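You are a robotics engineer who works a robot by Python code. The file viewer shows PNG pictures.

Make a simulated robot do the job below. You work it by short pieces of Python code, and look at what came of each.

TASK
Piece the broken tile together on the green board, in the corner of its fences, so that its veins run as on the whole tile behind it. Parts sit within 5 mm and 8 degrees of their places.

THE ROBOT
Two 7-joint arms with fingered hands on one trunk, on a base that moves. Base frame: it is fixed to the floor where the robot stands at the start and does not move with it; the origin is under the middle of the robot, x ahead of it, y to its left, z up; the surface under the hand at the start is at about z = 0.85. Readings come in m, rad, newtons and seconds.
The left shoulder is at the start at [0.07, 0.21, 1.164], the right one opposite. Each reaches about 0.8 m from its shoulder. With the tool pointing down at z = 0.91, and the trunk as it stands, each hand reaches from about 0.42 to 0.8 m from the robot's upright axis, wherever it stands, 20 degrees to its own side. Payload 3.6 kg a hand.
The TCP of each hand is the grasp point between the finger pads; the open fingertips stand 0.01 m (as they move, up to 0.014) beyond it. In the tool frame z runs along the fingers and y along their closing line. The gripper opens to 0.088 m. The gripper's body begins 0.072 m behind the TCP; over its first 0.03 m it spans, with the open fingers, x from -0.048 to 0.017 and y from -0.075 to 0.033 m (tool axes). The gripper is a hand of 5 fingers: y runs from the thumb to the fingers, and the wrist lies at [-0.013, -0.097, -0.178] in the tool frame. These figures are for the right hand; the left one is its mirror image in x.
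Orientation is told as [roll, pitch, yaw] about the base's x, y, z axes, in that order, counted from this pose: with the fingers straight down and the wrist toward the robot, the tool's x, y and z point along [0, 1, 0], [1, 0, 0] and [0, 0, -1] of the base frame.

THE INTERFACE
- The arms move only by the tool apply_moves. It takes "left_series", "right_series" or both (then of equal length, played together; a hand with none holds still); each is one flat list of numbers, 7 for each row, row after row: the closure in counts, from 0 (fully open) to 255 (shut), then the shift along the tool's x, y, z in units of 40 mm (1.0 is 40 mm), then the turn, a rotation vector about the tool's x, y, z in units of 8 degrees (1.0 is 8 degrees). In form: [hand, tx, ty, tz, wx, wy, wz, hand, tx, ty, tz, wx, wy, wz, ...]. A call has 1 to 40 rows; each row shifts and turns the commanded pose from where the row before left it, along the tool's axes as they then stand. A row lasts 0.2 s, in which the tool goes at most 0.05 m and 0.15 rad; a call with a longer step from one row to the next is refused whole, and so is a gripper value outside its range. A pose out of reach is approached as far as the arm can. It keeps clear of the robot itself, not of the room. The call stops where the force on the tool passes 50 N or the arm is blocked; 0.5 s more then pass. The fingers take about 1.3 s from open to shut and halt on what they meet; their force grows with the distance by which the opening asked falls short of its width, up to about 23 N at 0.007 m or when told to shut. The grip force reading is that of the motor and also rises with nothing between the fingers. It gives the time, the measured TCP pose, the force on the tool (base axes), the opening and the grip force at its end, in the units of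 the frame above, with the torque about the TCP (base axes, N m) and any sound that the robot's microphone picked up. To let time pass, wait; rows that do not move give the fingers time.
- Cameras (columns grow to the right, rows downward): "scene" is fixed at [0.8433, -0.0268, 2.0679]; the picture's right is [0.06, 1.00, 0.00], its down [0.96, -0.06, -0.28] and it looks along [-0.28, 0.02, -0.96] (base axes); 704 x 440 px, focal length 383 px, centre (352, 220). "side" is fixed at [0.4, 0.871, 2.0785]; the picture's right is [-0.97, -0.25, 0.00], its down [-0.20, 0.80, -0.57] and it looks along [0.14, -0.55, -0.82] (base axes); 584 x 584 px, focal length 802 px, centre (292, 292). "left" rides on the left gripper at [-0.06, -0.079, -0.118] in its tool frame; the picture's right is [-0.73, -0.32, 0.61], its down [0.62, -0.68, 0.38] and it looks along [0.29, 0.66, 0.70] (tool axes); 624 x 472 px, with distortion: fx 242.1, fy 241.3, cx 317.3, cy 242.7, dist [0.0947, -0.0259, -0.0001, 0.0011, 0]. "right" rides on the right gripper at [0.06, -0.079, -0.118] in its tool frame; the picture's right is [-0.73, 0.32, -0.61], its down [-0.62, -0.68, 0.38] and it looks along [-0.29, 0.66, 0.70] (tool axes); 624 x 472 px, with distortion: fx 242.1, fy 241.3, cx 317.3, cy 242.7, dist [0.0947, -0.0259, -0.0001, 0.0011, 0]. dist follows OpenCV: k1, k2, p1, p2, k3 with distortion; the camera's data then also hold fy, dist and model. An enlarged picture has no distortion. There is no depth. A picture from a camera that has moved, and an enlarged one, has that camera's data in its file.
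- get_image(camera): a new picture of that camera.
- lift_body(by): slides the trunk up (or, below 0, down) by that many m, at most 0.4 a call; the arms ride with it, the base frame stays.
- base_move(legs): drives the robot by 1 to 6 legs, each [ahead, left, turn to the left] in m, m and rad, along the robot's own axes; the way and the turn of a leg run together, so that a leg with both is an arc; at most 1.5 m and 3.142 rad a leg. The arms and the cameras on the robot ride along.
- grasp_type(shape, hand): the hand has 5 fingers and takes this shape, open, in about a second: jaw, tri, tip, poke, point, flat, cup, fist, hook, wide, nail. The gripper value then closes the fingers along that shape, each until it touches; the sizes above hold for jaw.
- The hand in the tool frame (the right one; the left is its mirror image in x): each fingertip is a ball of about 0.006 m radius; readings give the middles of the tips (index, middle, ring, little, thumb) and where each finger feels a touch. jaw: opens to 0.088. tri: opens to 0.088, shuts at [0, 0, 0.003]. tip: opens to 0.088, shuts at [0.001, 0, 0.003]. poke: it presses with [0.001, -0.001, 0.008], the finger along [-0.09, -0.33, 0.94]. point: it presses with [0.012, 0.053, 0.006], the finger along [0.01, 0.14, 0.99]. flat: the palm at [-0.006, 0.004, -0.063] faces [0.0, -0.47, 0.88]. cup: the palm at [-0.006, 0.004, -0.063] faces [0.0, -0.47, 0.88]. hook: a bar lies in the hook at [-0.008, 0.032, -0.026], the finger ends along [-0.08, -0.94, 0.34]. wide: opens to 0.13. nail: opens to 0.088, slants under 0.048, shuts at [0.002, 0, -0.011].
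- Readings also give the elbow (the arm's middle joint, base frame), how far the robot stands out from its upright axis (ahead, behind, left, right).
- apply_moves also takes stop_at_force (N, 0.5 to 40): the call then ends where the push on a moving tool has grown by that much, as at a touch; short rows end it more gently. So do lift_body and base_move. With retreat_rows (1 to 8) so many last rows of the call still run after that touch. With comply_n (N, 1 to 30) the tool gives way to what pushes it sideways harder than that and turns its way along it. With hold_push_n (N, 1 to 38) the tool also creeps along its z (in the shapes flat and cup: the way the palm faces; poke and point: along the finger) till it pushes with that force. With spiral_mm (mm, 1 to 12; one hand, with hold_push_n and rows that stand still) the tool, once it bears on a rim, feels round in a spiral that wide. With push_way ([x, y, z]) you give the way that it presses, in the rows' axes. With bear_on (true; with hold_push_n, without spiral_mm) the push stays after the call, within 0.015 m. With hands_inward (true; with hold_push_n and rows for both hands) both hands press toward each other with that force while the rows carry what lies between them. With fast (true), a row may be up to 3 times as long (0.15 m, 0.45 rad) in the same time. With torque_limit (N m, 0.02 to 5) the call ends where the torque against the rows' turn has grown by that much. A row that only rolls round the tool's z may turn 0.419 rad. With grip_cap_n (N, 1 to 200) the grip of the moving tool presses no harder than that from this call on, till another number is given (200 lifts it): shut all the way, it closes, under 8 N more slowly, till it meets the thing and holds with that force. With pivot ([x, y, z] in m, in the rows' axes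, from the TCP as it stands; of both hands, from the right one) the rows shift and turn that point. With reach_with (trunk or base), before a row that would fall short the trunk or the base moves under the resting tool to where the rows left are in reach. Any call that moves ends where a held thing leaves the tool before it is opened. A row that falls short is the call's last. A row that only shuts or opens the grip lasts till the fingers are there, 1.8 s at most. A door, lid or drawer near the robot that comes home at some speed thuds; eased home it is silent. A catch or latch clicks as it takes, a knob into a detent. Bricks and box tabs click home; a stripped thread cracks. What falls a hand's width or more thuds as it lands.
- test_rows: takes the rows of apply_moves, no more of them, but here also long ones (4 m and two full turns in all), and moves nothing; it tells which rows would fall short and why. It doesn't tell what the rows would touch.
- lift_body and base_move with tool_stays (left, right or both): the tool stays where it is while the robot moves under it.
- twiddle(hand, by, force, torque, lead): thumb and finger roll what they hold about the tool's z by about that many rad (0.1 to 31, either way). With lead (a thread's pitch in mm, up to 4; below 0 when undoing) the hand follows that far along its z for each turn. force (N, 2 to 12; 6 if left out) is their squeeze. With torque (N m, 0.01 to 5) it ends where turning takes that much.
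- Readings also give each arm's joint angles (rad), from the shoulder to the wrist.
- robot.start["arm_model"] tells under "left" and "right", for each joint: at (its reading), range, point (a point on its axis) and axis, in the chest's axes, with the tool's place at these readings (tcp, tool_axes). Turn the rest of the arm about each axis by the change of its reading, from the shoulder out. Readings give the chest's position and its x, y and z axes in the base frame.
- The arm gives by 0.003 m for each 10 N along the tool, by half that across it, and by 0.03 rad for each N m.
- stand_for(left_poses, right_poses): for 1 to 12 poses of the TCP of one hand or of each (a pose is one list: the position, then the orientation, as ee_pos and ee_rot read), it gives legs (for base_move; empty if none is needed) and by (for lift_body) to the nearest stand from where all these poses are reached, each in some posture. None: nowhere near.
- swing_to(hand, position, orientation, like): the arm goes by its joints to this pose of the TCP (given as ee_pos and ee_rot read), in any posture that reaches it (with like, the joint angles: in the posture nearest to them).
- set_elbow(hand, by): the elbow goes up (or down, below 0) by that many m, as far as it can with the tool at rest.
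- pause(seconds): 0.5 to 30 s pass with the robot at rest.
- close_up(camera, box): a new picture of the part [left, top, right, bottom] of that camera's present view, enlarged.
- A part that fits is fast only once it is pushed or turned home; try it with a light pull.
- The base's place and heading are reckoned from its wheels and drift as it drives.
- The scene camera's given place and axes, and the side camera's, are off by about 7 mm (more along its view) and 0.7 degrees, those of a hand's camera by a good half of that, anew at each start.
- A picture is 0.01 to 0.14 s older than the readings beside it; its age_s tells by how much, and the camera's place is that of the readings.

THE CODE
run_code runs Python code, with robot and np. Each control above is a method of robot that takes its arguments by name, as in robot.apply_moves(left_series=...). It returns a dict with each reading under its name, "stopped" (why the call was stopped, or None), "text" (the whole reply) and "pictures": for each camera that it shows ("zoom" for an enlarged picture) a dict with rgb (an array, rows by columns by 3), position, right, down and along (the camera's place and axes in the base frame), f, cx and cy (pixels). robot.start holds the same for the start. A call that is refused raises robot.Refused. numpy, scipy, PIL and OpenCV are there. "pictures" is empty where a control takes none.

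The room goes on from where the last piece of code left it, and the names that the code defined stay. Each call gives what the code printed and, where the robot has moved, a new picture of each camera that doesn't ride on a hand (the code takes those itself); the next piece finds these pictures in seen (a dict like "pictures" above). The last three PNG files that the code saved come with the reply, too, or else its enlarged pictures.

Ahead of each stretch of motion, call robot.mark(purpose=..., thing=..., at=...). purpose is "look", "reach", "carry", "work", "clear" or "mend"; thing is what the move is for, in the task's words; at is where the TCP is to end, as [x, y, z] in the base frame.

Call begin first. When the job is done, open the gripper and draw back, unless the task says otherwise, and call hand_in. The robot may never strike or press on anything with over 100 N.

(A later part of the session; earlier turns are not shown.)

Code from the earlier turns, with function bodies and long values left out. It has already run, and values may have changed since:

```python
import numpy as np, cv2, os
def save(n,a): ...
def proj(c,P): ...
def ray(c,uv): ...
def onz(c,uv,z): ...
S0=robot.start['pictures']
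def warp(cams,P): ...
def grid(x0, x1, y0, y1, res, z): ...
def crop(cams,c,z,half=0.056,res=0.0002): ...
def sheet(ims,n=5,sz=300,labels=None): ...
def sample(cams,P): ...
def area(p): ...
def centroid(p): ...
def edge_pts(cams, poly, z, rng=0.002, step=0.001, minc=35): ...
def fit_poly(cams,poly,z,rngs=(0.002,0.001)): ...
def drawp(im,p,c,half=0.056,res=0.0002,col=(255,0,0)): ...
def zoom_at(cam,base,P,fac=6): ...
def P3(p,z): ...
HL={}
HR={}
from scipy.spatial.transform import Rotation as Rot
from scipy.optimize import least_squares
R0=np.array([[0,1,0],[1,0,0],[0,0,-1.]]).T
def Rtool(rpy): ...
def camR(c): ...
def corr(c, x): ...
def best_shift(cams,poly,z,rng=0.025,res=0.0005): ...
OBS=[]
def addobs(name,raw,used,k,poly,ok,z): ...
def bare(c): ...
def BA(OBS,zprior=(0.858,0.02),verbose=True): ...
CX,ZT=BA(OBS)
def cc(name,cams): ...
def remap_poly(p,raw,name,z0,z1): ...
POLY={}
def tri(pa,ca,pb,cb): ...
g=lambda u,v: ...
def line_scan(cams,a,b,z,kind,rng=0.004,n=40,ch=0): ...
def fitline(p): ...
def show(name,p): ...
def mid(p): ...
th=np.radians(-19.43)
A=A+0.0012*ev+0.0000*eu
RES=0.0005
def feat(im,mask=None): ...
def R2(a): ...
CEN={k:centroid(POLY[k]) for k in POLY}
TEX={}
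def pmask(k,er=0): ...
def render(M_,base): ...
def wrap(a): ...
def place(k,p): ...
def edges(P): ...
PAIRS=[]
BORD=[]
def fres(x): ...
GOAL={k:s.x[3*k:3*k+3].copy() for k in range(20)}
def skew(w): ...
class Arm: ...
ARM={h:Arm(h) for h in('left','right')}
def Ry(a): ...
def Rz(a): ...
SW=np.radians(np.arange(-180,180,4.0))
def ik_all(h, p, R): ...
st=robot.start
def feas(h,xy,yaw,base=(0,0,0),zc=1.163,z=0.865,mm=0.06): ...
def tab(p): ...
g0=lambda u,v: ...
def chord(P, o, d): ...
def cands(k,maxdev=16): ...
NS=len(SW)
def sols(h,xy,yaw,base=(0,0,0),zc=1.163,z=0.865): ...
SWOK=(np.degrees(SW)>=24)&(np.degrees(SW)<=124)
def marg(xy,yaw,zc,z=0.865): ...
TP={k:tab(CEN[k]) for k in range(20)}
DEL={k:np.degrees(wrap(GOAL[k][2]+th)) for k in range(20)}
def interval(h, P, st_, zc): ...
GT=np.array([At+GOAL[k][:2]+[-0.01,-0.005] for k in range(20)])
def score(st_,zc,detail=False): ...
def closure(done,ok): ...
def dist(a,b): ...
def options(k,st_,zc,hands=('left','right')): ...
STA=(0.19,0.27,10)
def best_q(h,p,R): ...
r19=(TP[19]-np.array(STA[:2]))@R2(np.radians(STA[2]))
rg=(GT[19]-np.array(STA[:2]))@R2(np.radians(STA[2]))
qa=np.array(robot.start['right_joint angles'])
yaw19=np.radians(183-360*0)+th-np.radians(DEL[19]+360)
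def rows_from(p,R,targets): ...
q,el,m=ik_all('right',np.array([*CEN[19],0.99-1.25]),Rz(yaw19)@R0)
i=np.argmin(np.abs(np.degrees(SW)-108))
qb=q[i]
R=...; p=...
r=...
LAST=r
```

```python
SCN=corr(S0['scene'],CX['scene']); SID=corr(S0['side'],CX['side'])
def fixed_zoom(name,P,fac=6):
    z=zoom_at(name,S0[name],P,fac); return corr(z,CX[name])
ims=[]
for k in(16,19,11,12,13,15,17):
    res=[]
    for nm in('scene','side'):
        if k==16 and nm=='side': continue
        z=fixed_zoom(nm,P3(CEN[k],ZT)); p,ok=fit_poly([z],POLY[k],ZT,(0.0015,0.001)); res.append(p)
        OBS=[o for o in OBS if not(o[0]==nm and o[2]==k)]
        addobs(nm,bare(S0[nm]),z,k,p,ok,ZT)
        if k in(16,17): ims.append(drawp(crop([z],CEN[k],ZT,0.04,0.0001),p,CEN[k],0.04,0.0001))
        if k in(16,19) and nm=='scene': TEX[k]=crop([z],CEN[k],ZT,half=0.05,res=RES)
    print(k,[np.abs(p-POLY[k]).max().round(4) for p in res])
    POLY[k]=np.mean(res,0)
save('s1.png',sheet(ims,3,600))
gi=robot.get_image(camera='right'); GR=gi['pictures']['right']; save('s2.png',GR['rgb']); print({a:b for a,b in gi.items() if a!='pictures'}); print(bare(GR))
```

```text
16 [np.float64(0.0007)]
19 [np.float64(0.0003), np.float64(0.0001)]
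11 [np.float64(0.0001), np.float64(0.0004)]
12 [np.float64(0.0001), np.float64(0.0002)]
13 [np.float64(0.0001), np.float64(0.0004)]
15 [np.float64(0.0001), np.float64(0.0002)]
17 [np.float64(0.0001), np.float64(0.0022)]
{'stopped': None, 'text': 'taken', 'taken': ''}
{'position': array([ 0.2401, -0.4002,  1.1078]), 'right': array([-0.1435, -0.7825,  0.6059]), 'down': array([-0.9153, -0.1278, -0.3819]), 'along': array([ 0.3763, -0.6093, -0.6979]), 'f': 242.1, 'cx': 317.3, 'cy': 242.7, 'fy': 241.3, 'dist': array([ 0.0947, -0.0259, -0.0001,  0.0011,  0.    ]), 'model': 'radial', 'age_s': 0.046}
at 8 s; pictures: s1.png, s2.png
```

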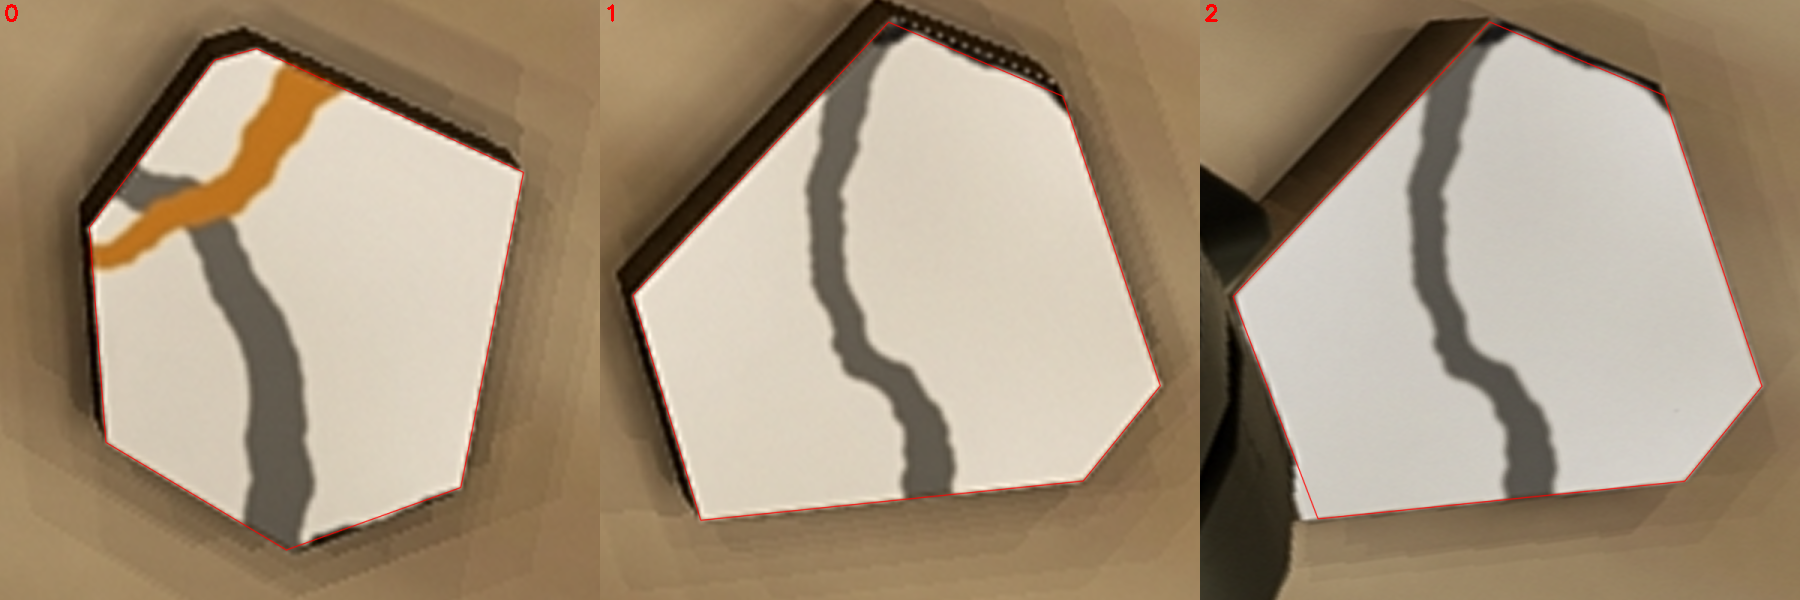

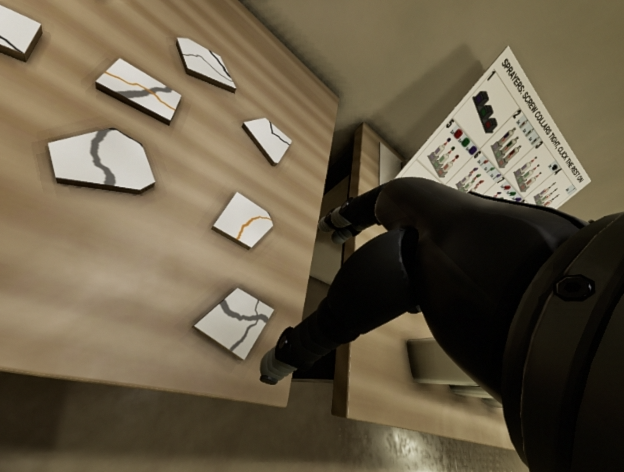

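```python
z=fixed_zoom('scene',P3(CEN[17],ZT)); POLY[17],_=fit_poly([z],POLY[17],ZT,(0.0015,0.001))
OBS=[o for o in OBS if not(o[0]=='side' and o[2]==17)]
def push_edge(P,i,d):
    A_,B_,n,L=edges(P); c=np.einsum('ij,ij->i',n,A_); c[i]+=d
    return np.array([np.linalg.solve(np.array([n[j-1],n[j]]),[c[j-1],c[j]]) for j in range(len(P))])
POLY[17]=push_edge(POLY[17],0,0.0009); POLY[16]=push_edge(POLY[16],2,0.0004)
CEN={k:centroid(POLY[k]) for k in POLY}; LOC={k:POLY[k]-CEN[k] for k in POLY}
s=least_squares(fres,np.concatenate([np.array([GOAL[k] for k in range(20)]).ravel(),[0.0003,0.268,0.2146]]),loss='soft_l1',x_scale=0.001)
print('gap,W,H',s.x[60:],'rms mm',np.sqrt(np.mean(fres(s.x)**2))/10,np.abs(fres(s.x)).max()/10)
GOAL={k:s.x[3*k:3*k+3].copy() for k in range(20)}
GW={k:np.array([*(A+R2(th)@GOAL[k][:2]),wrap(GOAL[k][2]+th)]) for k in GOAL}
POSE={k:np.array([*CEN[k],0.]) for k in range(20)}; ZK={k:ZT for k in range(20)}
def outline(k,p=None): return place(k,POSE[k] if p is None else p)
# ---- base frame <-> world
PC=np.array([0.55,0,0.86])
CAL={'s':0.,'dz':0.,'stand':[np.zeros(3)],'left':CX['left'].copy(),'right':CX['right'].copy()}
def b2w(p,cal=None,si=-1):
    cal=cal or CAL; t=cal['stand'][si]
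    return PC+(1+cal['s'])*(np.asarray(p)-PC)@Rz(t[2]).T+[t[0],t[1],cal['dz']]
def w2b(p):
    t=CAL['stand'][-1]
    return PC+((np.asarray(p)-PC-[t[0],t[1],CAL['dz']])@Rz(t[2]))/(1+CAL['s'])
def camW(h,raw,cal=None,si=-1):
    cal=cal or CAL; c=corr(raw,cal[h]); c['position']=b2w(c['position'],cal,si); Rw=Rz(cal['stand'][si][2])
    for a in('right','down','along'): c[a]=Rw@c[a]
    return c
def setpose(z,c):
    d=dict(z)
    for a in('position','right','down','along'): d[a]=c[a]
    return d
def collect(z,poly,zz,shift_rng=0.012,rngs=(0.002,0.001)):
    # edge rays of a shard's top in zoom z (posed in W); lines refer to the model outline poly
    sh=best_shift([z],poly,zz,shift_rng) if shift_rng else np.zeros(2)
    p=poly+sh; A_,B_,n,L=edges(poly); c0=centroid(poly); x=np.array([*sh,0.])
    for rng in rngs:
        E=edge_pts([z],p,zz,rng)
        pts=np.concatenate(E); ei=np.concatenate([np.full(len(e),i) for i,e in enumerate(E)]).astype(int)
        if len(pts)<25: return None
        f=lambda x: np.einsum('ij,ij->i',(pts-c0-x[:2])@R2(x[2])+c0-A_[ei],n[ei])/0.0002
        x=least_squares(f,x,loss='cauchy',x_scale=[.001,.001,.03]).x
        p=(poly-c0)@R2(x[2]).T+c0+x[:2]
    r=f(x)*0.0002; keep=np.abs(r)<0.0006
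    d=(P3(pts[keep],zz)-z['position'])@camR(z); ei=ei[keep]
    return dict(ray=d/d[:,2:],n=n[ei],c=np.einsum('ij,ij->i',n,A_)[ei],z=np.full(len(ei),zz),ei=ei,x=x,frac=keep.sum()/(L.sum()/0.001),poly=p)
def pnp(c0,obs):
    ray_=np.concatenate([o['ray'] for o in obs]); n=np.concatenate([o['n'] for o in obs]); c=np.concatenate([o['c'] for o in obs]); zz=np.concatenate([o['z'] for o in obs])
    def f(x):
        cm=corr(c0,x[:6]); d=ray_@camR(cm).T; t=(zz-cm['position'][2])/d[:,2]; P=cm['position'][:2]+t[:,None]*d[:,:2]
        return np.concatenate([(np.einsum('ij,ij->i',P,n)-c-x[6])/(0.0012*t*np.linalg.norm(d,axis=1)),x[:6]/0.05,[x[6]/0.0001]])
    s=least_squares(f,np.zeros(7),loss='cauchy',x_scale=0.001)
    cov=np.linalg.inv(s.jac.T@s.jac)[:6,:6]*4
    return corr(c0,s.x[:6]),cov,np.sqrt(np.mean(f(s.x)**2))
VIEWS=[]
def visible(c,k,maxd=0.6):
    P=P3(outline(k),ZK[k]); d=P-c['position']
    if ((d@c['along'])<0.03).any() or np.linalg.norm(d[0])>maxd: return False
    if (np.hypot(d@c['right'],d@c['down'])/(d@c['along'])>1.6).any(): return False
    uv=proj(c,P); return (uv>4).all() and (uv[:,0]<620).all() and (uv[:,1]<468).all()
def hand_zoom(h,c,P,grow=0.014):
    cen=P.mean(0); Q=P+(P-cen)/np.linalg.norm(P-cen,axis=1)[:,None]*grow; uv=proj(c,Q)
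    lo=np.clip(uv.min(0),0,[623,471]); hi=np.clip(uv.max(0),1,[624,472]); m=(lo+hi)/2; hs=np.maximum((hi-lo)/2,[52,40])
    lo=np.clip(m-hs,0,None); hi=np.minimum(m+hs,[624,472])
    return robot.close_up(camera=h,box=[int(lo[0]),int(lo[1]),int(hi[0]),int(hi[1])])['pictures']['zoom']
def look(h,skip=(),shift_rng=0.012,minfrac=0.55,add=True,nmax=9,verbose=True):
    raw=robot.get_image(camera=h)['pictures'][h]; c=camW(h,raw); obs=[];ks=[]
    vis=sorted([k for k in POSE if k not in skip and k not in PLACED and visible(c,k)],key=lambda k:np.linalg.norm(POSE[k][:2]-c['position'][:2]))
    for k in vis:
        if len(ks)>=nmax: break
        z=setpose(hand_zoom(h,c,P3(outline(k),ZK[k])),c); o=collect(z,outline(k),ZK[k],shift_rng)
        if o and o['frac']>minfrac: obs.append(o); ks.append(k)
    if not obs: return raw,c,None
    c2,cov,rms=pnp(bare(c),obs)
    if verbose: print(h,'sees',ks,'rms',rms.round(2),'shift mm',[tuple((o['x'][:2]*1000).round(1).tolist()) for o in obs])
    if add and len(ks)>=2: VIEWS.append(dict(h=h,raw=bare(raw),cam=c2,cov=cov,si=len(CAL['stand'])-1))
    return raw,c,c2
PLACED=[]
for h,H in(('left',HL),('right',HR)):
    c=camW(h,S0[h]); obs=[collect(setpose(H[k],c),outline(k),ZT,0.006) for k in H]; obs=[o for o in obs if o and o['frac']>0.5]
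    c2,cov,rms=pnp(bare(c),obs); VIEWS.append(dict(h=h,raw=bare(S0[h]),cam=c2,cov=cov,si=0)); print(h,len(obs),rms,np.sqrt(np.diag(cov)).round(4))
look('right'); look('left')
def posediff(c,c2):
    return np.concatenate([(c2['position']-c['position'])@camR(c),Rot.from_matrix(camR(c).T@camR(c2)).as_rotvec()])
def calibrate(verbose=True):
    ns=len(CAL['stand'])
    def un(x): return {'s':x[0],'dz':x[1],'left':x[2:8],'right':x[8:14],'stand':list(x[14:].reshape(ns,3))}
    N=np.diag([0.0005**2]*3+[0.002**2]*3); Ls=[np.linalg.cholesky(np.linalg.inv(v['cov']+N)).T for v in VIEWS]
    pr=np.array([0.004,0.004]+([.003]*3+[np.radians(.3)]*3)*2+[0.005,0.005,0.007]+[0.05,0.05,0.1]*(ns-1))
    def f(x):
        cal=un(x); return np.concatenate([L@posediff(camW(v['h'],v['raw'],cal,v['si']),v['cam']) for v,L in zip(VIEWS,Ls)]+[x/pr])
    x0=np.concatenate([[CAL['s'],CAL['dz']],CAL['left'],CAL['right'],np.ravel(CAL['stand'])])
    s=least_squares(f,x0,x_scale=0.001,loss='soft_l1',f_scale=2.5); CAL.update(un(s.x)); sd=np.sqrt(np.diag(np.linalg.inv(s.jac.T@s.jac)))
    if verbose:
        print('scale %.4f(%.4f) dz %.4f(%.4f)'%(s.x[0],sd[0],s.x[1],sd[1]),'stand',(s.x[-3:]*1000).round(1),(sd[-3:]*1000).round(1))
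        print('L',(s.x[2:8]*1000).round(1),(sd[2:8]*1000).round(1)); print('R',(s.x[8:14]*1000).round(1),(sd[8:14]*1000).round(1))
        print('res',[np.sqrt((r**2).mean()).round(1).item() for r in f(s.x)[:6*len(VIEWS)].reshape(-1,6)])
calibrate(); print(w2b(P3(CEN[19],ZT)),CEN[19])
```

```text
gap,W,H [1.73129187e-04 2.67886914e-01 2.14329949e-01] rms mm 0.22188264630473178 2.323911829339959
left 10 0.1159289831100983 [0.0005 0.0003 0.0002 0.0005 0.0009 0.0004]
right 6 0.11122094265706485 [0.0002 0.0002 0.0001 0.0004 0.0006 0.0002]
right sees [19, 18, 17, 15, 13, 12] rms 0.13 shift mm [(-0.8, -4.8), (-1.0, -4.8), (-1.2, -5.1), (-1.4, -5.0), (-1.3, -4.7), (-1.7, -4.8)]
left sees [10, 9, 7, 8] rms 0.12 shift mm [(2.7, -0.4), (2.7, -0.2), (2.9, -0.3), (2.8, -0.1)]
scale -0.0051(0.0027) dz 0.0014(0.0021) stand [ 3.   1.  -1.5] [1.9 1.8 2.6]
L [-1.6  3.7 -3.1  0.7  3.3 -0.9] [1.9 1.8 1.7 2.2 1.9 2.2]
R [ 0.9  4.1  0.1 -4.1 -9.  -5.3] [1.9 1.9 1.9 2.  1.8 2.2]
res [0.4, 0.4, 0.4, 0.6]
[ 0.26725017 -0.49743822  0.85903197] [ 0.27095444 -0.4934394 ]
at 8 s; pictures: 114_zoom.png, 115_zoom.png, 116_zoom.png
```

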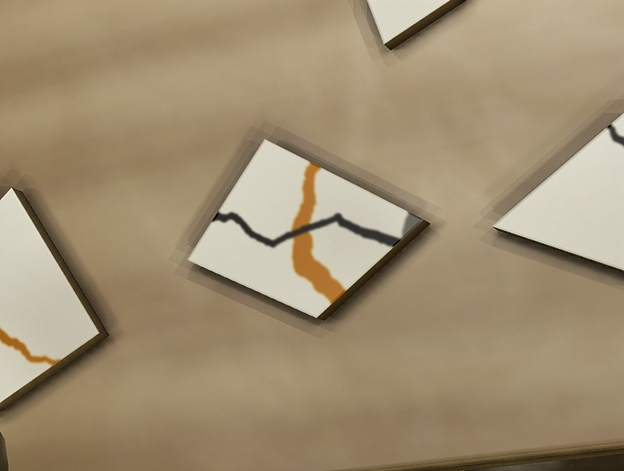

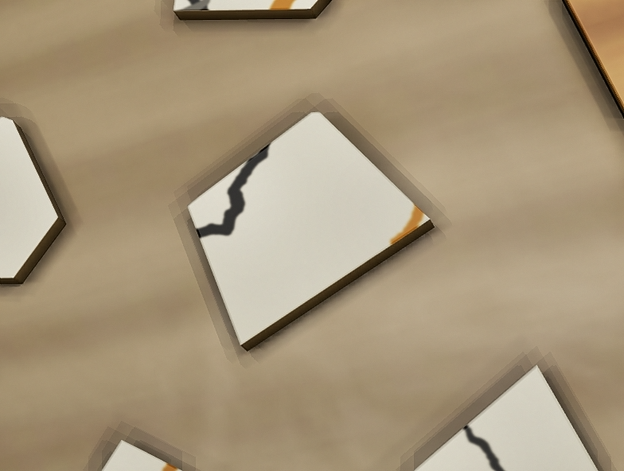

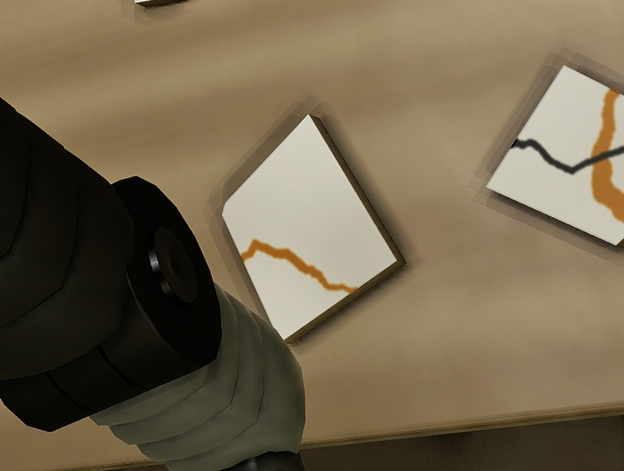

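```python
E={k:edges(place(k,GOAL[k])) for k in range(20)}
for k,i,k2,j,L in PAIRS:
    P,Q,n,_=E[k]; P2,Q2,n2,_=E[k2]; a,b=(P2[j]-Q[i])@n[i],(Q2[j]-P[i])@n[i]
    if max(abs(a),abs(b))>0.0006: print(k,k2,round(L,3),round(a,4),round(b,4))
for k,i,s_ in BORD:
    for p in(E[k][0][i],E[k][1][i]):
        v={'far':p[0],'left':p[1],'near':p[0]+0.2143,'right':p[1]+0.2679}[s_]
        if abs(v)>0.0005: print(k,s_,round(v,4))
def tipsB(r,h): return np.array(r[h+'_ee_pos'])+np.array(r[h+'_fingertips'])@Rtool(r[h+'_ee_rot']).T
def draw_balls(z,pts,rad=0.006,sc_=1.5):
    im=cv2.resize(np.clip(255*(z['rgb']/255.)**0.7,0,255).astype(np.uint8),None,fx=sc_,fy=sc_)
    for p in pts:
        d=p-z['position']; a=np.cross(d,[0,0,1.]); a/=np.linalg.norm(a); b=np.cross(d,a); b/=np.linalg.norm(b); t=np.linspace(0,6.29,40)
        uv=proj(z,p+rad*(np.cos(t)[:,None]*a+np.sin(t)[:,None]*b))*sc_
        cv2.polylines(im,[np.round(uv*16).astype(np.int32)],True,(255,0,0),1,cv2.LINE_AA,4)
    return im
tp=tipsB(LAST,'right'); ims=[]
for j in(4,0):
    z=zoom_at('right',GR,tp[j],6); ims.append(draw_balls(corr(z,CAL['right']),tp[[0,1,4]]))
save('s1.png',np.hstack(ims)); ims=[]
for nm in('side','scene'):
    z=fixed_zoom(nm,b2w(tp[[0,1,4]].mean(0))); ims.append(draw_balls(z,b2w(tp[[0,1,4]])))
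save('s2.png',ims[0]); save('s3.png',ims[1])
```

```text
4 18 0.019 0.0025 -0.0004
at 8 s; pictures: s1.png, s2.png, s3.png
```

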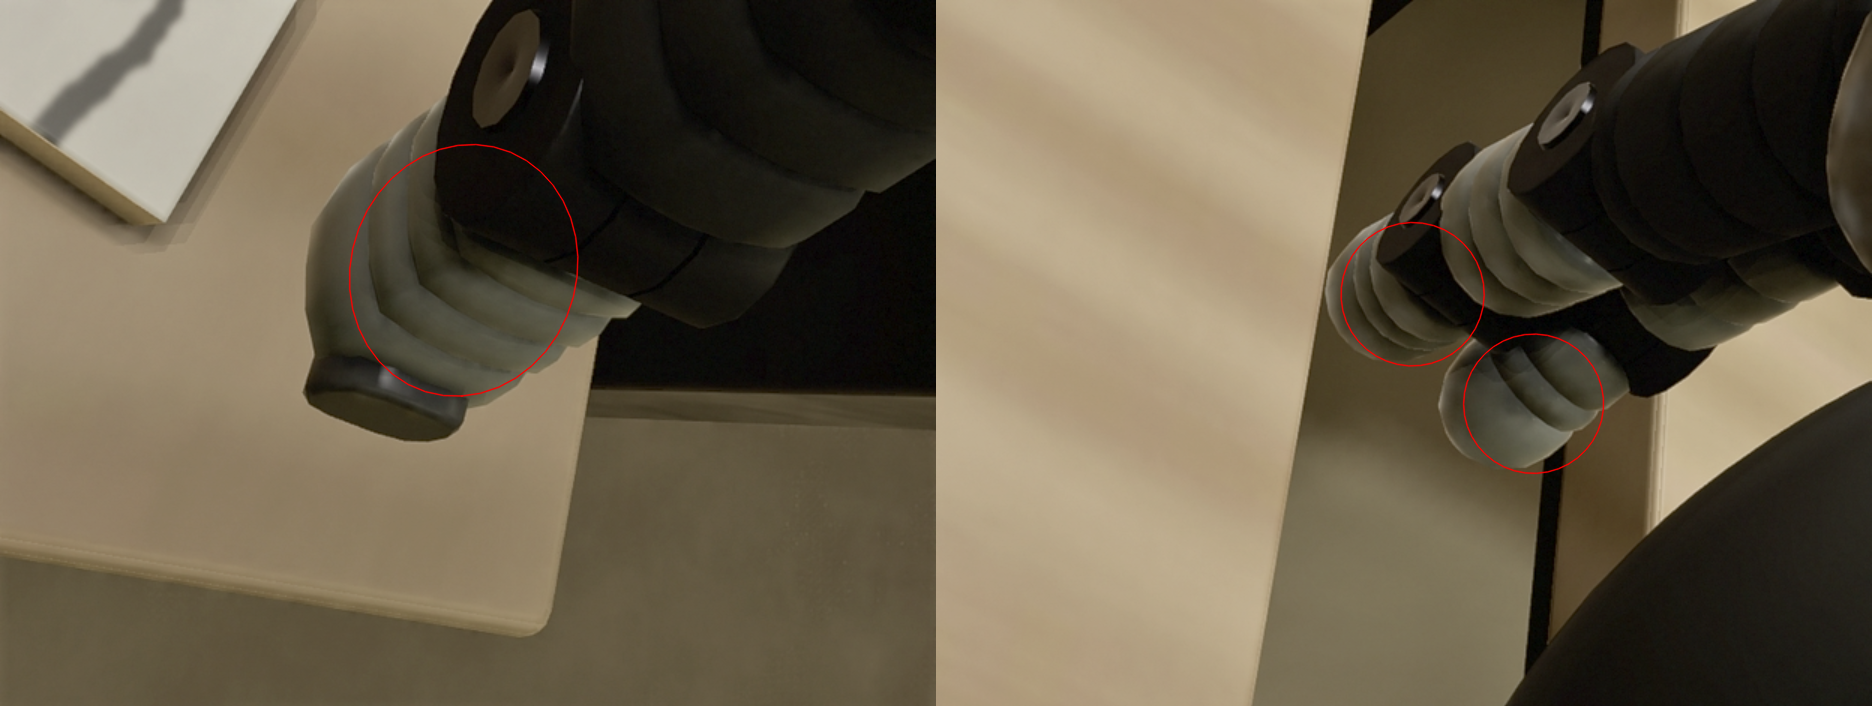

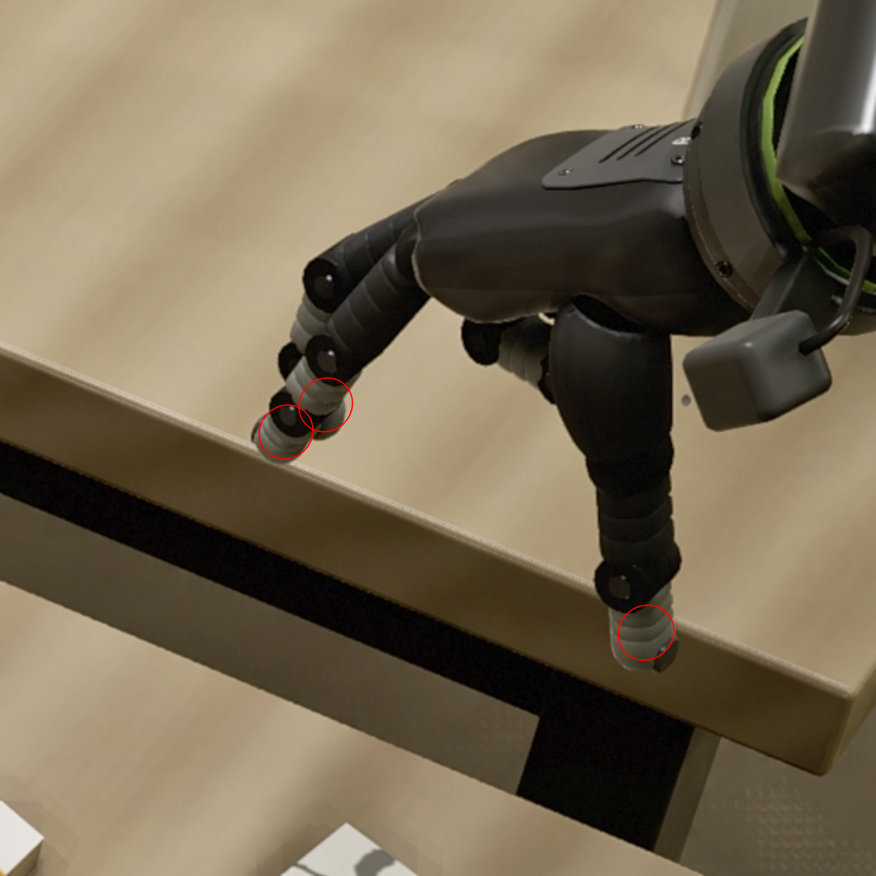

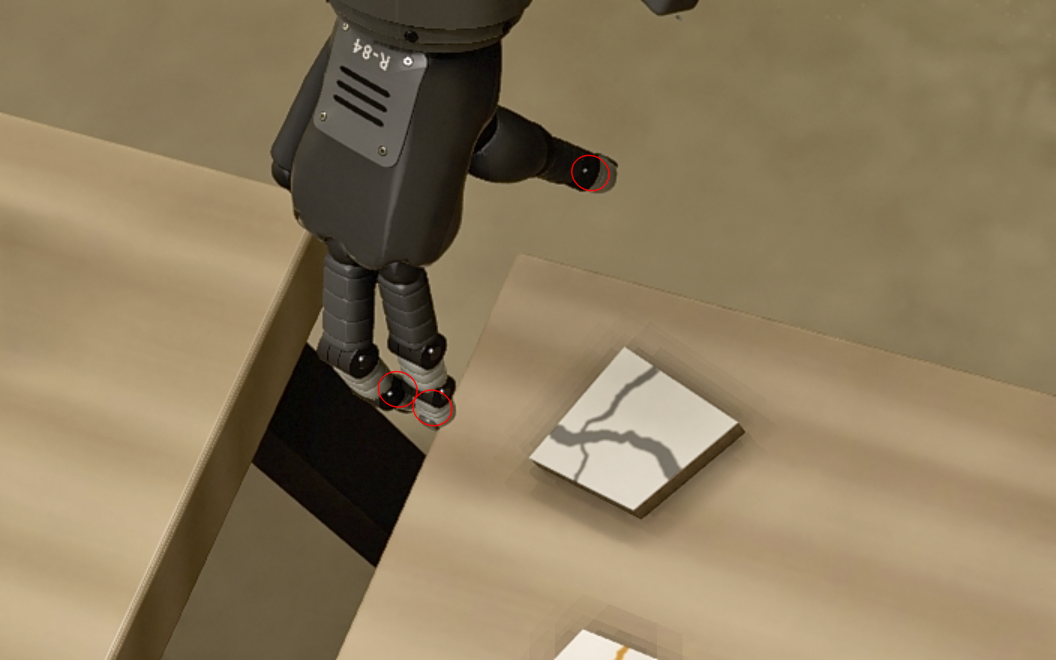

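```python
# mend the one corner of shard 18 that a black vein hid
P=place(18,GOAL[18]); A_,B_,n,L=edges(P); c_=np.einsum('ij,ij->i',n,A_); E4=edges(place(4,GOAL[4])); n[1]=-E4[2][0]; c_[1]=n[1]@E4[0][0]-0.0002
P=np.array([np.linalg.solve(np.array([n[j-1],n[j]]),[c_[j-1],c_[j]]) for j in range(len(P))]); LOC[18]=(P-GOAL[18][:2])@R2(GOAL[18][2])
CLOS={'left':0,'right':0}
def cur(h): return np.array(LAST[h+'_ee_pos']),Rtool(LAST[h+'_ee_rot'])
def yaw_of(R): return np.arctan2(R[1,1],R[0,1])
YAWU={'right':float(yaw19),'left':0.0}     # unwrapped heading of each hand (base frame)
def curyaw(h): return YAWU[h]+wrap(yaw_of(cur(h)[1])-YAWU[h])
def smooth_path(keys,vmax=0.045,wmax=0.142,blend=0.02,acc=0.4,endv=0.12):
    # keys: rows of [x,y,z,yaw,closure]; corners rounded; returns samples (without the first)
    K=np.array(keys,float); W=np.array([1/vmax]*3+[1/wmax])
    def seglen(a,b): return np.maximum(np.linalg.norm((b-a)[...,:3],axis=-1)/vmax,np.abs((b-a)[...,3])/wmax)
    pts=[K[0]]
    for i in range(1,len(K)-1):
        a,b,c=K[i-1:i+2]; bl=blend[i-1] if np.ndim(blend) else blend
        la,lc=np.linalg.norm((b-a)[:3]),np.linalg.norm((c-b)[:3])
        p0=b+(a-b)*min(0.5,bl/max(la,1e-6)); p2=b+(c-b)*min(0.5,bl/max(lc,1e-6))
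        pts+=[(1-t)**2*p0+2*t*(1-t)*b+t*t*p2 for t in np.linspace(0,1,13)]
    pts.append(K[-1]); pts=np.array(pts); s=np.concatenate([[0],np.cumsum(seglen(pts[:-1],pts[1:])+1e-9)]); S=s[-1]
    u=np.linspace(0,S,400); v=np.minimum(1,np.minimum(np.sqrt(0.15**2+2*acc*u),np.sqrt(endv**2+2*acc*0.6*(S-u))))
    t=np.concatenate([[0],np.cumsum(np.diff(u)/((v[1:]+v[:-1])/2))]); N=max(1,int(np.ceil(t[-1])))
    si=np.interp(np.linspace(0,t[-1],N+1)[1:],t,u)
    return np.stack([np.interp(si,s,pts[:,j]) for j in range(5)],1)
CMD={}
def start_pose(h): return CMD.get(h) or cur(h)
def series(h,S):
    p,R=start_pose(h); return rows_from(p,R,[(s_[:3],Rz(s_[3])@R0,np.clip(round(s_[4]),0,255)) for s_ in S])
def key0(h): return [*start_pose(h)[0],curyaw(h),CLOS[h]]
LOG=[]
def run(S,quiet=False,**kw):
    # S: {hand: samples}
    global LAST
    n=max(len(v) for v in S.values()); S={h:np.concatenate([v,np.repeat(np.array(v)[-1:],n-len(v),0)]) for h,v in S.items()}
    r=robot.apply_moves(**{h+'_series':series(h,v) for h,v in S.items()},**kw); LAST=r; LOG.append((S,{a:b for a,b in r.items() if a!='pictures'}))
    for h,v in S.items():
        CLOS[h]=v[-1,4]; p,R=cur(h); err=p-v[-1,:3]
        if r['stopped'] is None: YAWU[h]=v[-1,3]
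        else: YAWU[h]=v[np.argmin(np.linalg.norm(v[:,:3]-p,axis=1)),3]
        if not quiet or r['stopped']: print(h,'n',n,'t',r['time_s'],'stop',r['stopped'],'pos',p,'err',(err*1000).round(1),'rot',np.round(np.array(r[h+'_ee_rot'])-[0,0,wrap(v[-1,3])],3),'F',r[h+'_ft_force'],'gap',r[h+'_finger_gap'],'grip',r[h+'_gripper_force'])
    return r
def test(h,S):
    t=robot.test_rows(**{h+'_series':series(h,S)})['text'].split('\n')[0]; return t
def clos_for(gap): return float(np.clip(255*(1-gap/0.088),0,255))
def grasp_geom(k,a_deg,off):
    # pinch line in the tile frame -> centre in the shard's own axes, heading in its own axes, width
    P=place(k,GOAL[k])-GOAL[k][:2]; d=np.array([np.cos(np.radians(a_deg)),np.sin(np.radians(a_deg))]); l=np.array([-d[1],d[0]])
    o=l*off; tp=max(chord(P,o+l*e,d)[0] for e in(-0.0075,0.0075)); tpm=np.mean([chord(P,o+l*e,d)[0] for e in(-0.0075,0.0075)]); tm=chord(P,o,d)[2]
    c=o+d*(tpm+tm)/2
    return c@R2(GOAL[k][2]),np.radians(a_deg)-GOAL[k][2],tpm-tm,tp-tpm
def tcp_on(pose,g,z,near):
    pw=pose[:2]+R2(pose[2])@g[0]; p=w2b([*pw,ZT]); y=pose[2]+g[1]-CAL['stand'][-1][2]
    return [p[0],p[1],z,near+wrap(y-near)]
k=19; g=grasp_geom(k,183,0); print(g)
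tgt=tcp_on(POSE[k],g,0.885,yaw19)
S=smooth_path([key0('right'),[*tgt,clos_for(g[2]+0.014)]]); print(len(S),test('right',S))
r=run({'right':S}); print(r['right_fingertips'],r['right_joint angles'])
look('right'); calibrate()
save('s1.png',robot.get_image(camera='right')['pictures']['right']['rgb'])
```

```text
(array([ 0.00052342, -0.00036114]), np.float64(5.679222488958484), np.float64(0.0527598107113984), np.float64(0.0005041786512269449))
5 every row is in reach
right n 5 t 9.1 stop None pos [ 0.2685 -0.4981  0.8841] err [ 0.7 -0.3 -0.9] rot [-0.001 -0.002  0.   ] F [-0.4, -0.2, -0.5] gap 0.0635 grip 0.0
[[0.0068, 0.0359, 0.0036], [-0.007, 0.0357, 0.0027], [-0.0207, -0.0056, -0.048], [-0.0297, -0.0064, -0.0528], [0.0001, -0.0332, 0.0037]] [-0.864, 0.562, 0.705, 2.183, 0.538, -1.023, 0.545]
right sees [19, 18, 13] rms 0.18 shift mm [(0.6, 0.5), (0.7, 0.5), (0.9, 0.6)]
scale -0.0049(0.0023) dz 0.0013(0.0021) stand [ 2.5  1.1 -1.7] [1.7 1.8 2.6]
L [-1.6  3.3 -2.8  0.5  3.2 -1.1] [1.9 1.7 1.6 2.1 1.9 2.2]
R [ 1.2  3.8  0.4 -4.2 -9.5 -5.1] [1.8 1.8 1.8 1.9 1.6 2.1]
res [0.4, 0.4, 0.6, 0.6, 0.5]
at 9 s; pictures: scene, side, s1.png
```

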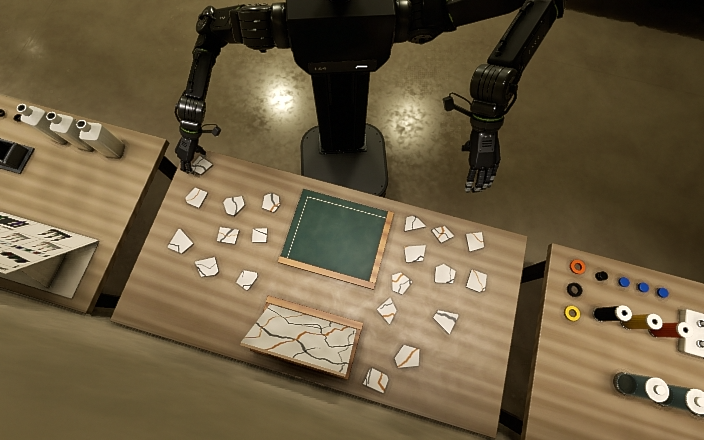

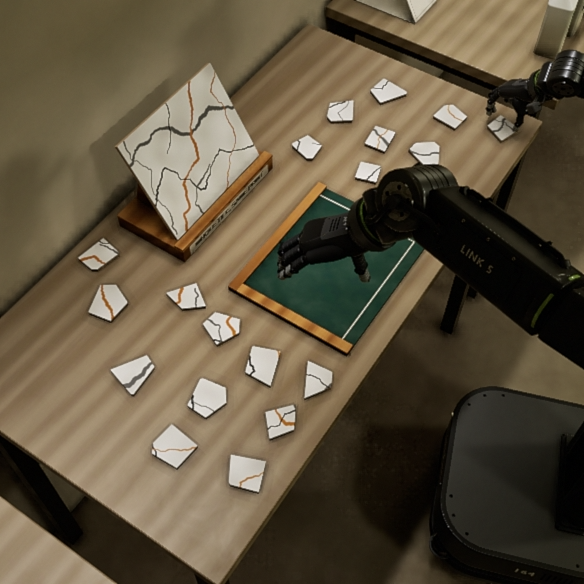

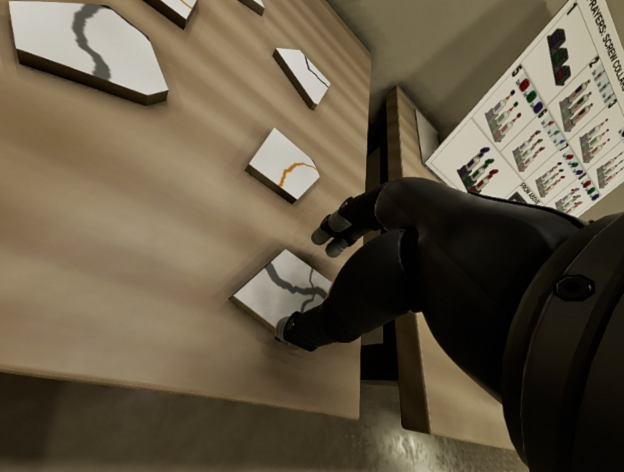

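```python
LAST=robot.pause(seconds=0.5); print(LAST['text'])
def tipview(h,nm='s1.png'):
    raw=robot.get_image(camera=h)['pictures'][h]; tp=tipsB(LAST,h)[[0,1,4]]
    z=corr(zoom_at(h,raw,tp.mean(0)+[0,0,-0.005],3),CAL[h]); a=draw_balls(z,tp)
    z=fixed_zoom('side',b2w(tp.mean(0))); b=draw_balls(z,b2w(tp),sc_=1.5*472/584)
    save(nm,np.hstack([a,b[:a.shape[0]]]))
tipview('right')
```

```text
time_s: 9.6
left_ee_pos: [0.5035, 0.2643, 1.2615]
left_ee_rot: [0.0, 0.001, 0.002]
left_ft_force: [0.5, 0.4, -0.2]
left_mean force: [0.19, -0.54, 0.29]
left_ft_torque: [0.03, -0.02, 0.01]
left_finger_gap: 0.088
left_gripper_force: 0.1
left_shape: jaw
left_fingertips: [[-0.0044, 0.0493, 0.0018], [0.009, 0.0496, 0.0028], [0.0233, 0.0503, -0.0001], [0.0353, 0.0479, -0.0162], [0.0003, -0.05, 0.0004]]
left_joint angles: [-0.325, 2.264, 0.599, 1.923, 1.796, -1.007, 0.796]
left_elbow: [0.1587, 0.4359, 1.4407]
right_ee_pos: [0.2685, -0.4982, 0.8844]
right_ee_rot: [-0.001, -0.004, -0.602]
right_ft_force: [0.1, 0.7, -0.4]
right_mean force: [-0.11, -0.15, -0.12]
right_ft_torque: [-0.02, -0.01, -0.01]
right_finger_gap: 0.0676
right_gripper_force: 0.2
right_shape: tri
right_fingertips: [[0.0066, 0.0388, 0.0041], [-0.0075, 0.0386, 0.004], [-0.0206, -0.0067, -0.0458], [-0.0302, -0.0073, -0.0531], [0.0008, -0.0404, 0.0029]]
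right_joint angles: [-0.864, 0.562, 0.705, 2.185, 0.539, -1.025, 0.545]
right_elbow: [-0.1062, -0.388, 1.0718]
trunk travel left (down, up): [-0.787, 0.153]
robot x, y, heading: [-0.0037, -0.0003, 0.001]
stands out: [0.567, 0.267, 0.514, 0.552]
chest position: [0.0015, -0.001, 1.2519]
chest axes: [[1.0, 0.0, -0.001], [0.0, 1.0, 0.0002], [0.001, -0.0002, 1.0]]
at 10 s; pictures: scene, side, s1.png
```

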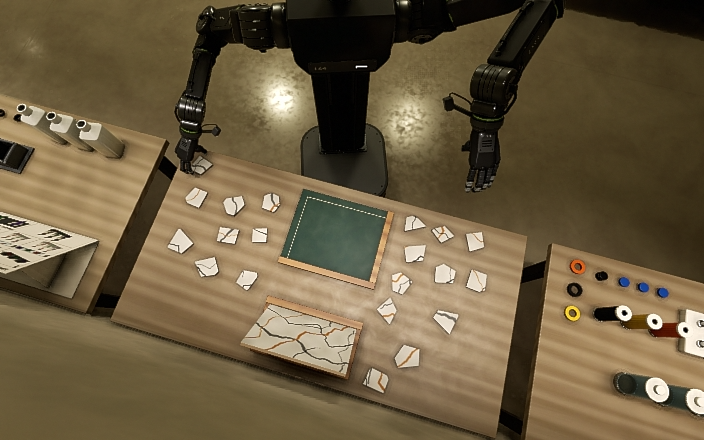

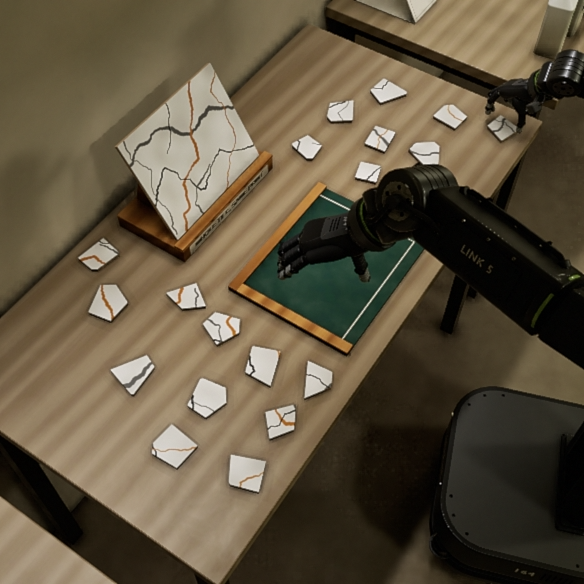

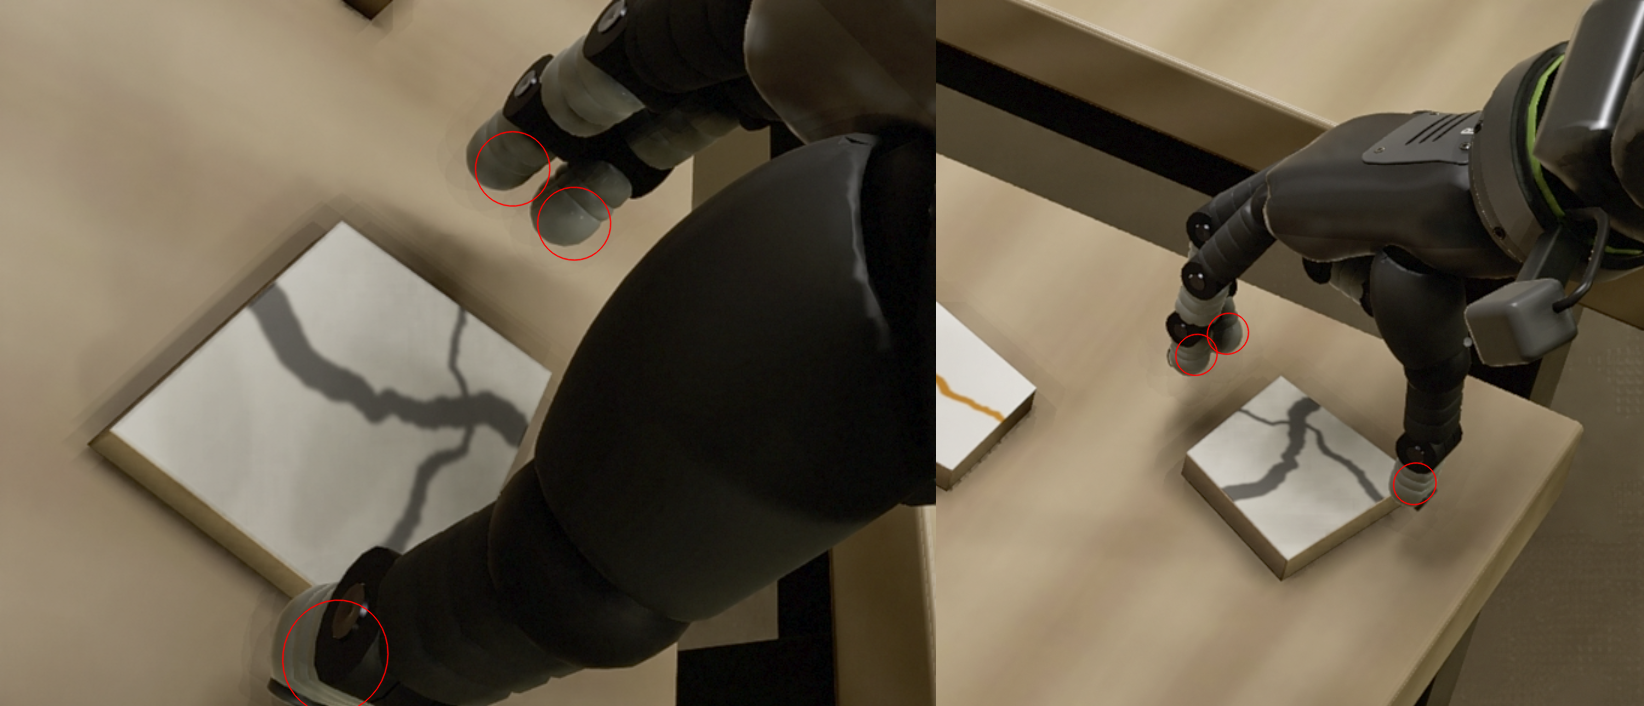

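```python
tgt=tcp_on(POSE[19],g,0.866,yaw19); c=CLOS['right']; p0=cur('right')[0]
S=[[*(p0[:2]+(np.array(tgt[:2])-p0[:2])*min(1,t*2)),p0[2]+(0.866-p0[2])*t,tgt[3],c] for t in(0.25,0.5,0.75,1)]+[[tgt[0],tgt[1],z,tgt[3],c] for z in np.arange(0.865,0.8545,-0.001)]
r=run({'right':np.array(S)},stop_at_force=2.0); print(r['text']); tipview('right')
```

```text
right n 15 t 12.8 stop stopped in row 13 (right hand): the force on the tool changed by as much as was asked; the commanded pose now lies on the row's line, as far along as the tool got pos [ 0.267  -0.4978  0.8598] err [-1.4  0.   4.8] rot [-0.001 -0.004  0.   ] F [-0.1, 0.3, -0.7] gap 0.0676 grip 0.1
time_s: 12.8
left_ee_pos: [0.5037, 0.2642, 1.2614]
left_ee_rot: [0.0, 0.001, 0.002]
left_ft_force: [0.7, -0.6, -0.5]
left_ft_torque: [0.04, 0.05, 0.0]
left_finger_gap: 0.088
left_gripper_force: 0.1
left_shape: jaw
left_fingertips: [[-0.0044, 0.0493, 0.0018], [0.009, 0.0496, 0.0028], [0.0233, 0.0503, -0.0001], [0.0353, 0.0479, -0.0162], [0.0003, -0.05, 0.0004]]
left_joint angles: [-0.325, 2.264, 0.599, 1.923, 1.796, -1.007, 0.796]
left_elbow: [0.1587, 0.4359, 1.4407]
right_ee_pos: [0.267, -0.4978, 0.8598]
right_ee_rot: [-0.001, -0.004, -0.602]
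right_ft_force: [-0.1, 0.3, -0.7]
right_ft_torque: [0.01, 0.01, 0.07]
right_finger_gap: 0.0676
right_gripper_force: 0.1
right_shape: tri
right_fingertips: [[0.0066, 0.0388, 0.0041], [-0.0075, 0.0386, 0.004], [-0.0206, -0.0067, -0.0458], [-0.0302, -0.0073, -0.0531], [0.0008, -0.0404, 0.0029]]
right_joint angles: [-0.838, 0.538, 0.649, 2.128, 0.494, -0.969, 0.532]
right_elbow: [-0.1034, -0.3795, 1.0656]
right joints allow a turn about the tool's z of: [0.524, -2.618]
trunk travel left (down, up): [-0.788, 0.152]
robot x, y, heading: [-0.0037, -0.0003, 0.001]
stands out: [0.568, 0.267, 0.514, 0.552]
chest position: [0.0016, -0.0011, 1.2519]
chest axes: [[1.0, 0.0, -0.0011], [0.0, 1.0, 0.0003], [0.0011, -0.0003, 1.0]]
stopped in row 13 (right hand): the force on the tool changed by as much as was asked; the commanded pose now lies on the row's line, as far along as the tool got
at 13 s; pictures: scene, side, s1.png
```

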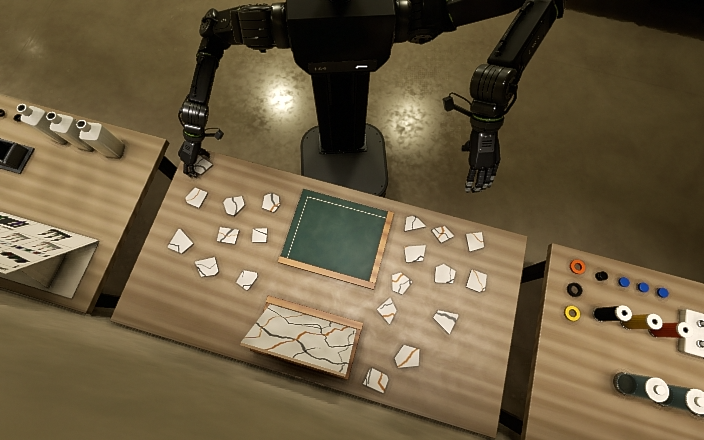

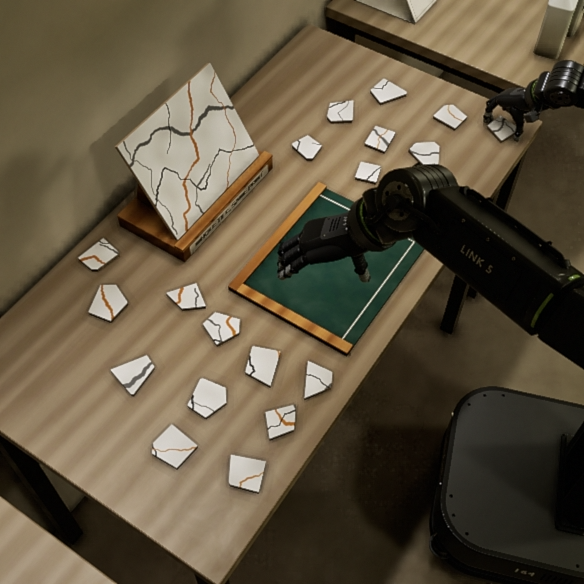

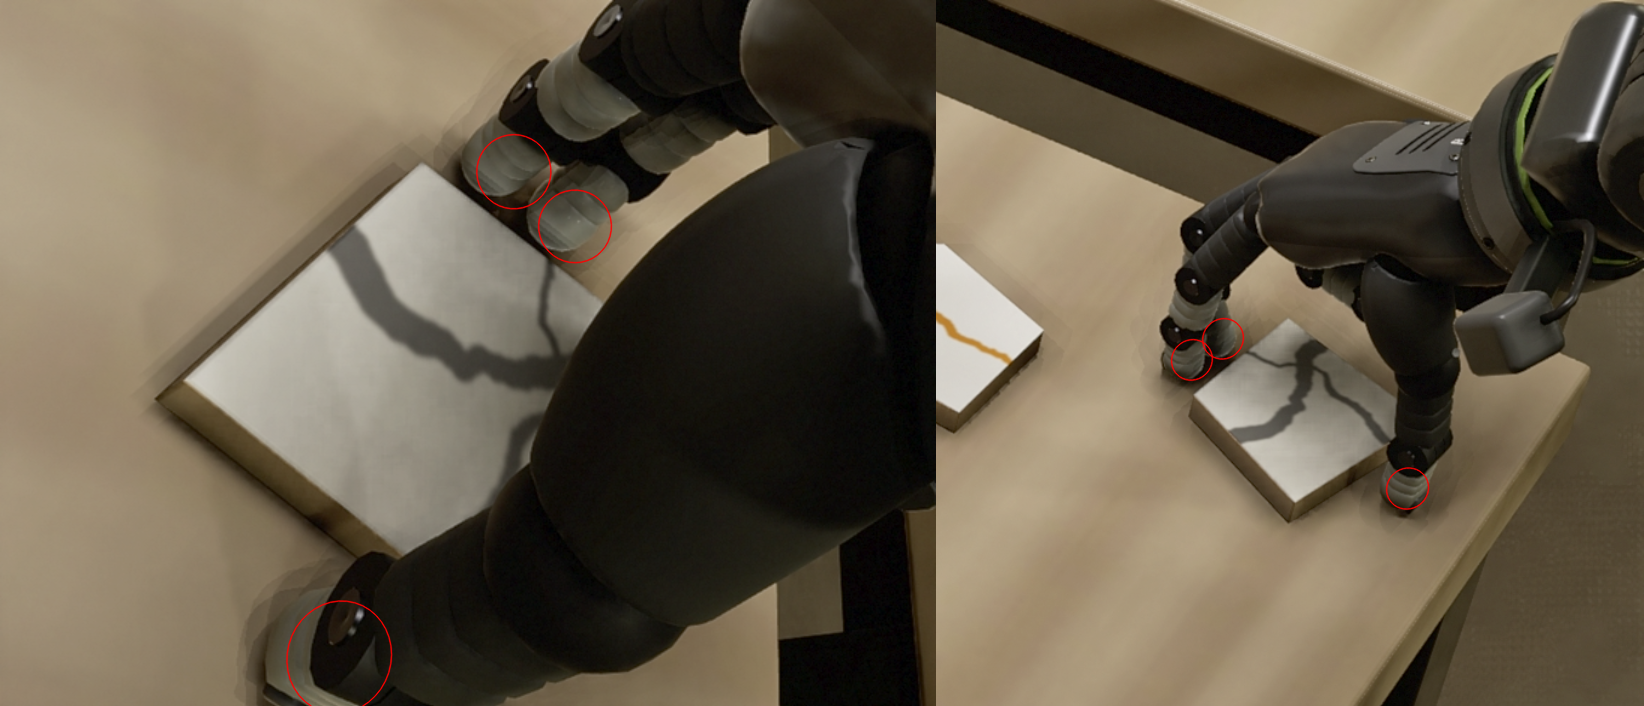

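```python
r=robot.apply_moves(right_series=[255,0,0,0,0,0,0],grip_cap_n=8); LAST=r; CLOS['right']=255
print('\n'.join(l for l in r['text'].split('\n') if not l.startswith('left')))
tipview('right')
def piece_in(h,k,pose,zz,shift_rng=0.006):
    raw=robot.get_image(camera=h)['pictures'][h]; c=camW(h,raw); P=outline(k,pose)
    z=setpose(hand_zoom(h,c,P3(P,zz)),c); o=collect(z,P,zz,shift_rng)
    return o,z
o,z=piece_in('right',19,POSE[19],ZT); print(o['x'],o['frac'],np.bincount(o['ei']))
```

```text
time_s: 14.0
right_ee_pos: [0.269, -0.4987, 0.8608]
right_ee_rot: [-0.001, -0.004, -0.602]
right_ft_force: [0.3, 1.0, 1.5]
right_mean force: [0.21, -0.13, 0.79]
right_ft_torque: [-0.05, -0.03, -0.01]
right_finger_gap: 0.0511
right_gripper_force: 8.0
right_shape: tri
right_fingertips: [[0.0072, 0.0292, 0.0039], [-0.007, 0.0302, 0.0034], [-0.0209, -0.0057, -0.0469], [-0.0302, -0.0073, -0.0531], [0.0006, -0.0342, 0.0031]]
right_touch: [[0.009, 0.0282, 0.0074], [-0.0093, 0.028, 0.007], -, -, [0.0, -0.0285, 0.0025]]
right_joint angles: [-0.834, 0.539, 0.648, 2.126, 0.492, -0.969, 0.532]
right_elbow: [-0.1036, -0.3829, 1.0633]
right joints allow a turn about the tool's z of: [0.524, -2.618]
trunk travel left (down, up): [-0.788, 0.152]
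robot x, y, heading: [-0.0037, -0.0003, 0.001]
stands out: [0.567, 0.267, 0.515, 0.552]
chest position: [0.0014, -0.0008, 1.2519]
chest axes: [[1.0, 0.0, -0.0008], [0.0, 1.0, 0.0001], [0.0008, -0.0001, 1.0]]
Traceback (most recent call last):
  File "code32", line 9, in <module>
    o,z=piece_in('right',19,POSE[19],ZT); print(o['x'],o['frac'],np.bincount(o['ei']))
                                                ~^^^^^
TypeError: 'NoneType' object is not subscriptable
at 14 s; pictures: scene, side, s1.png
```

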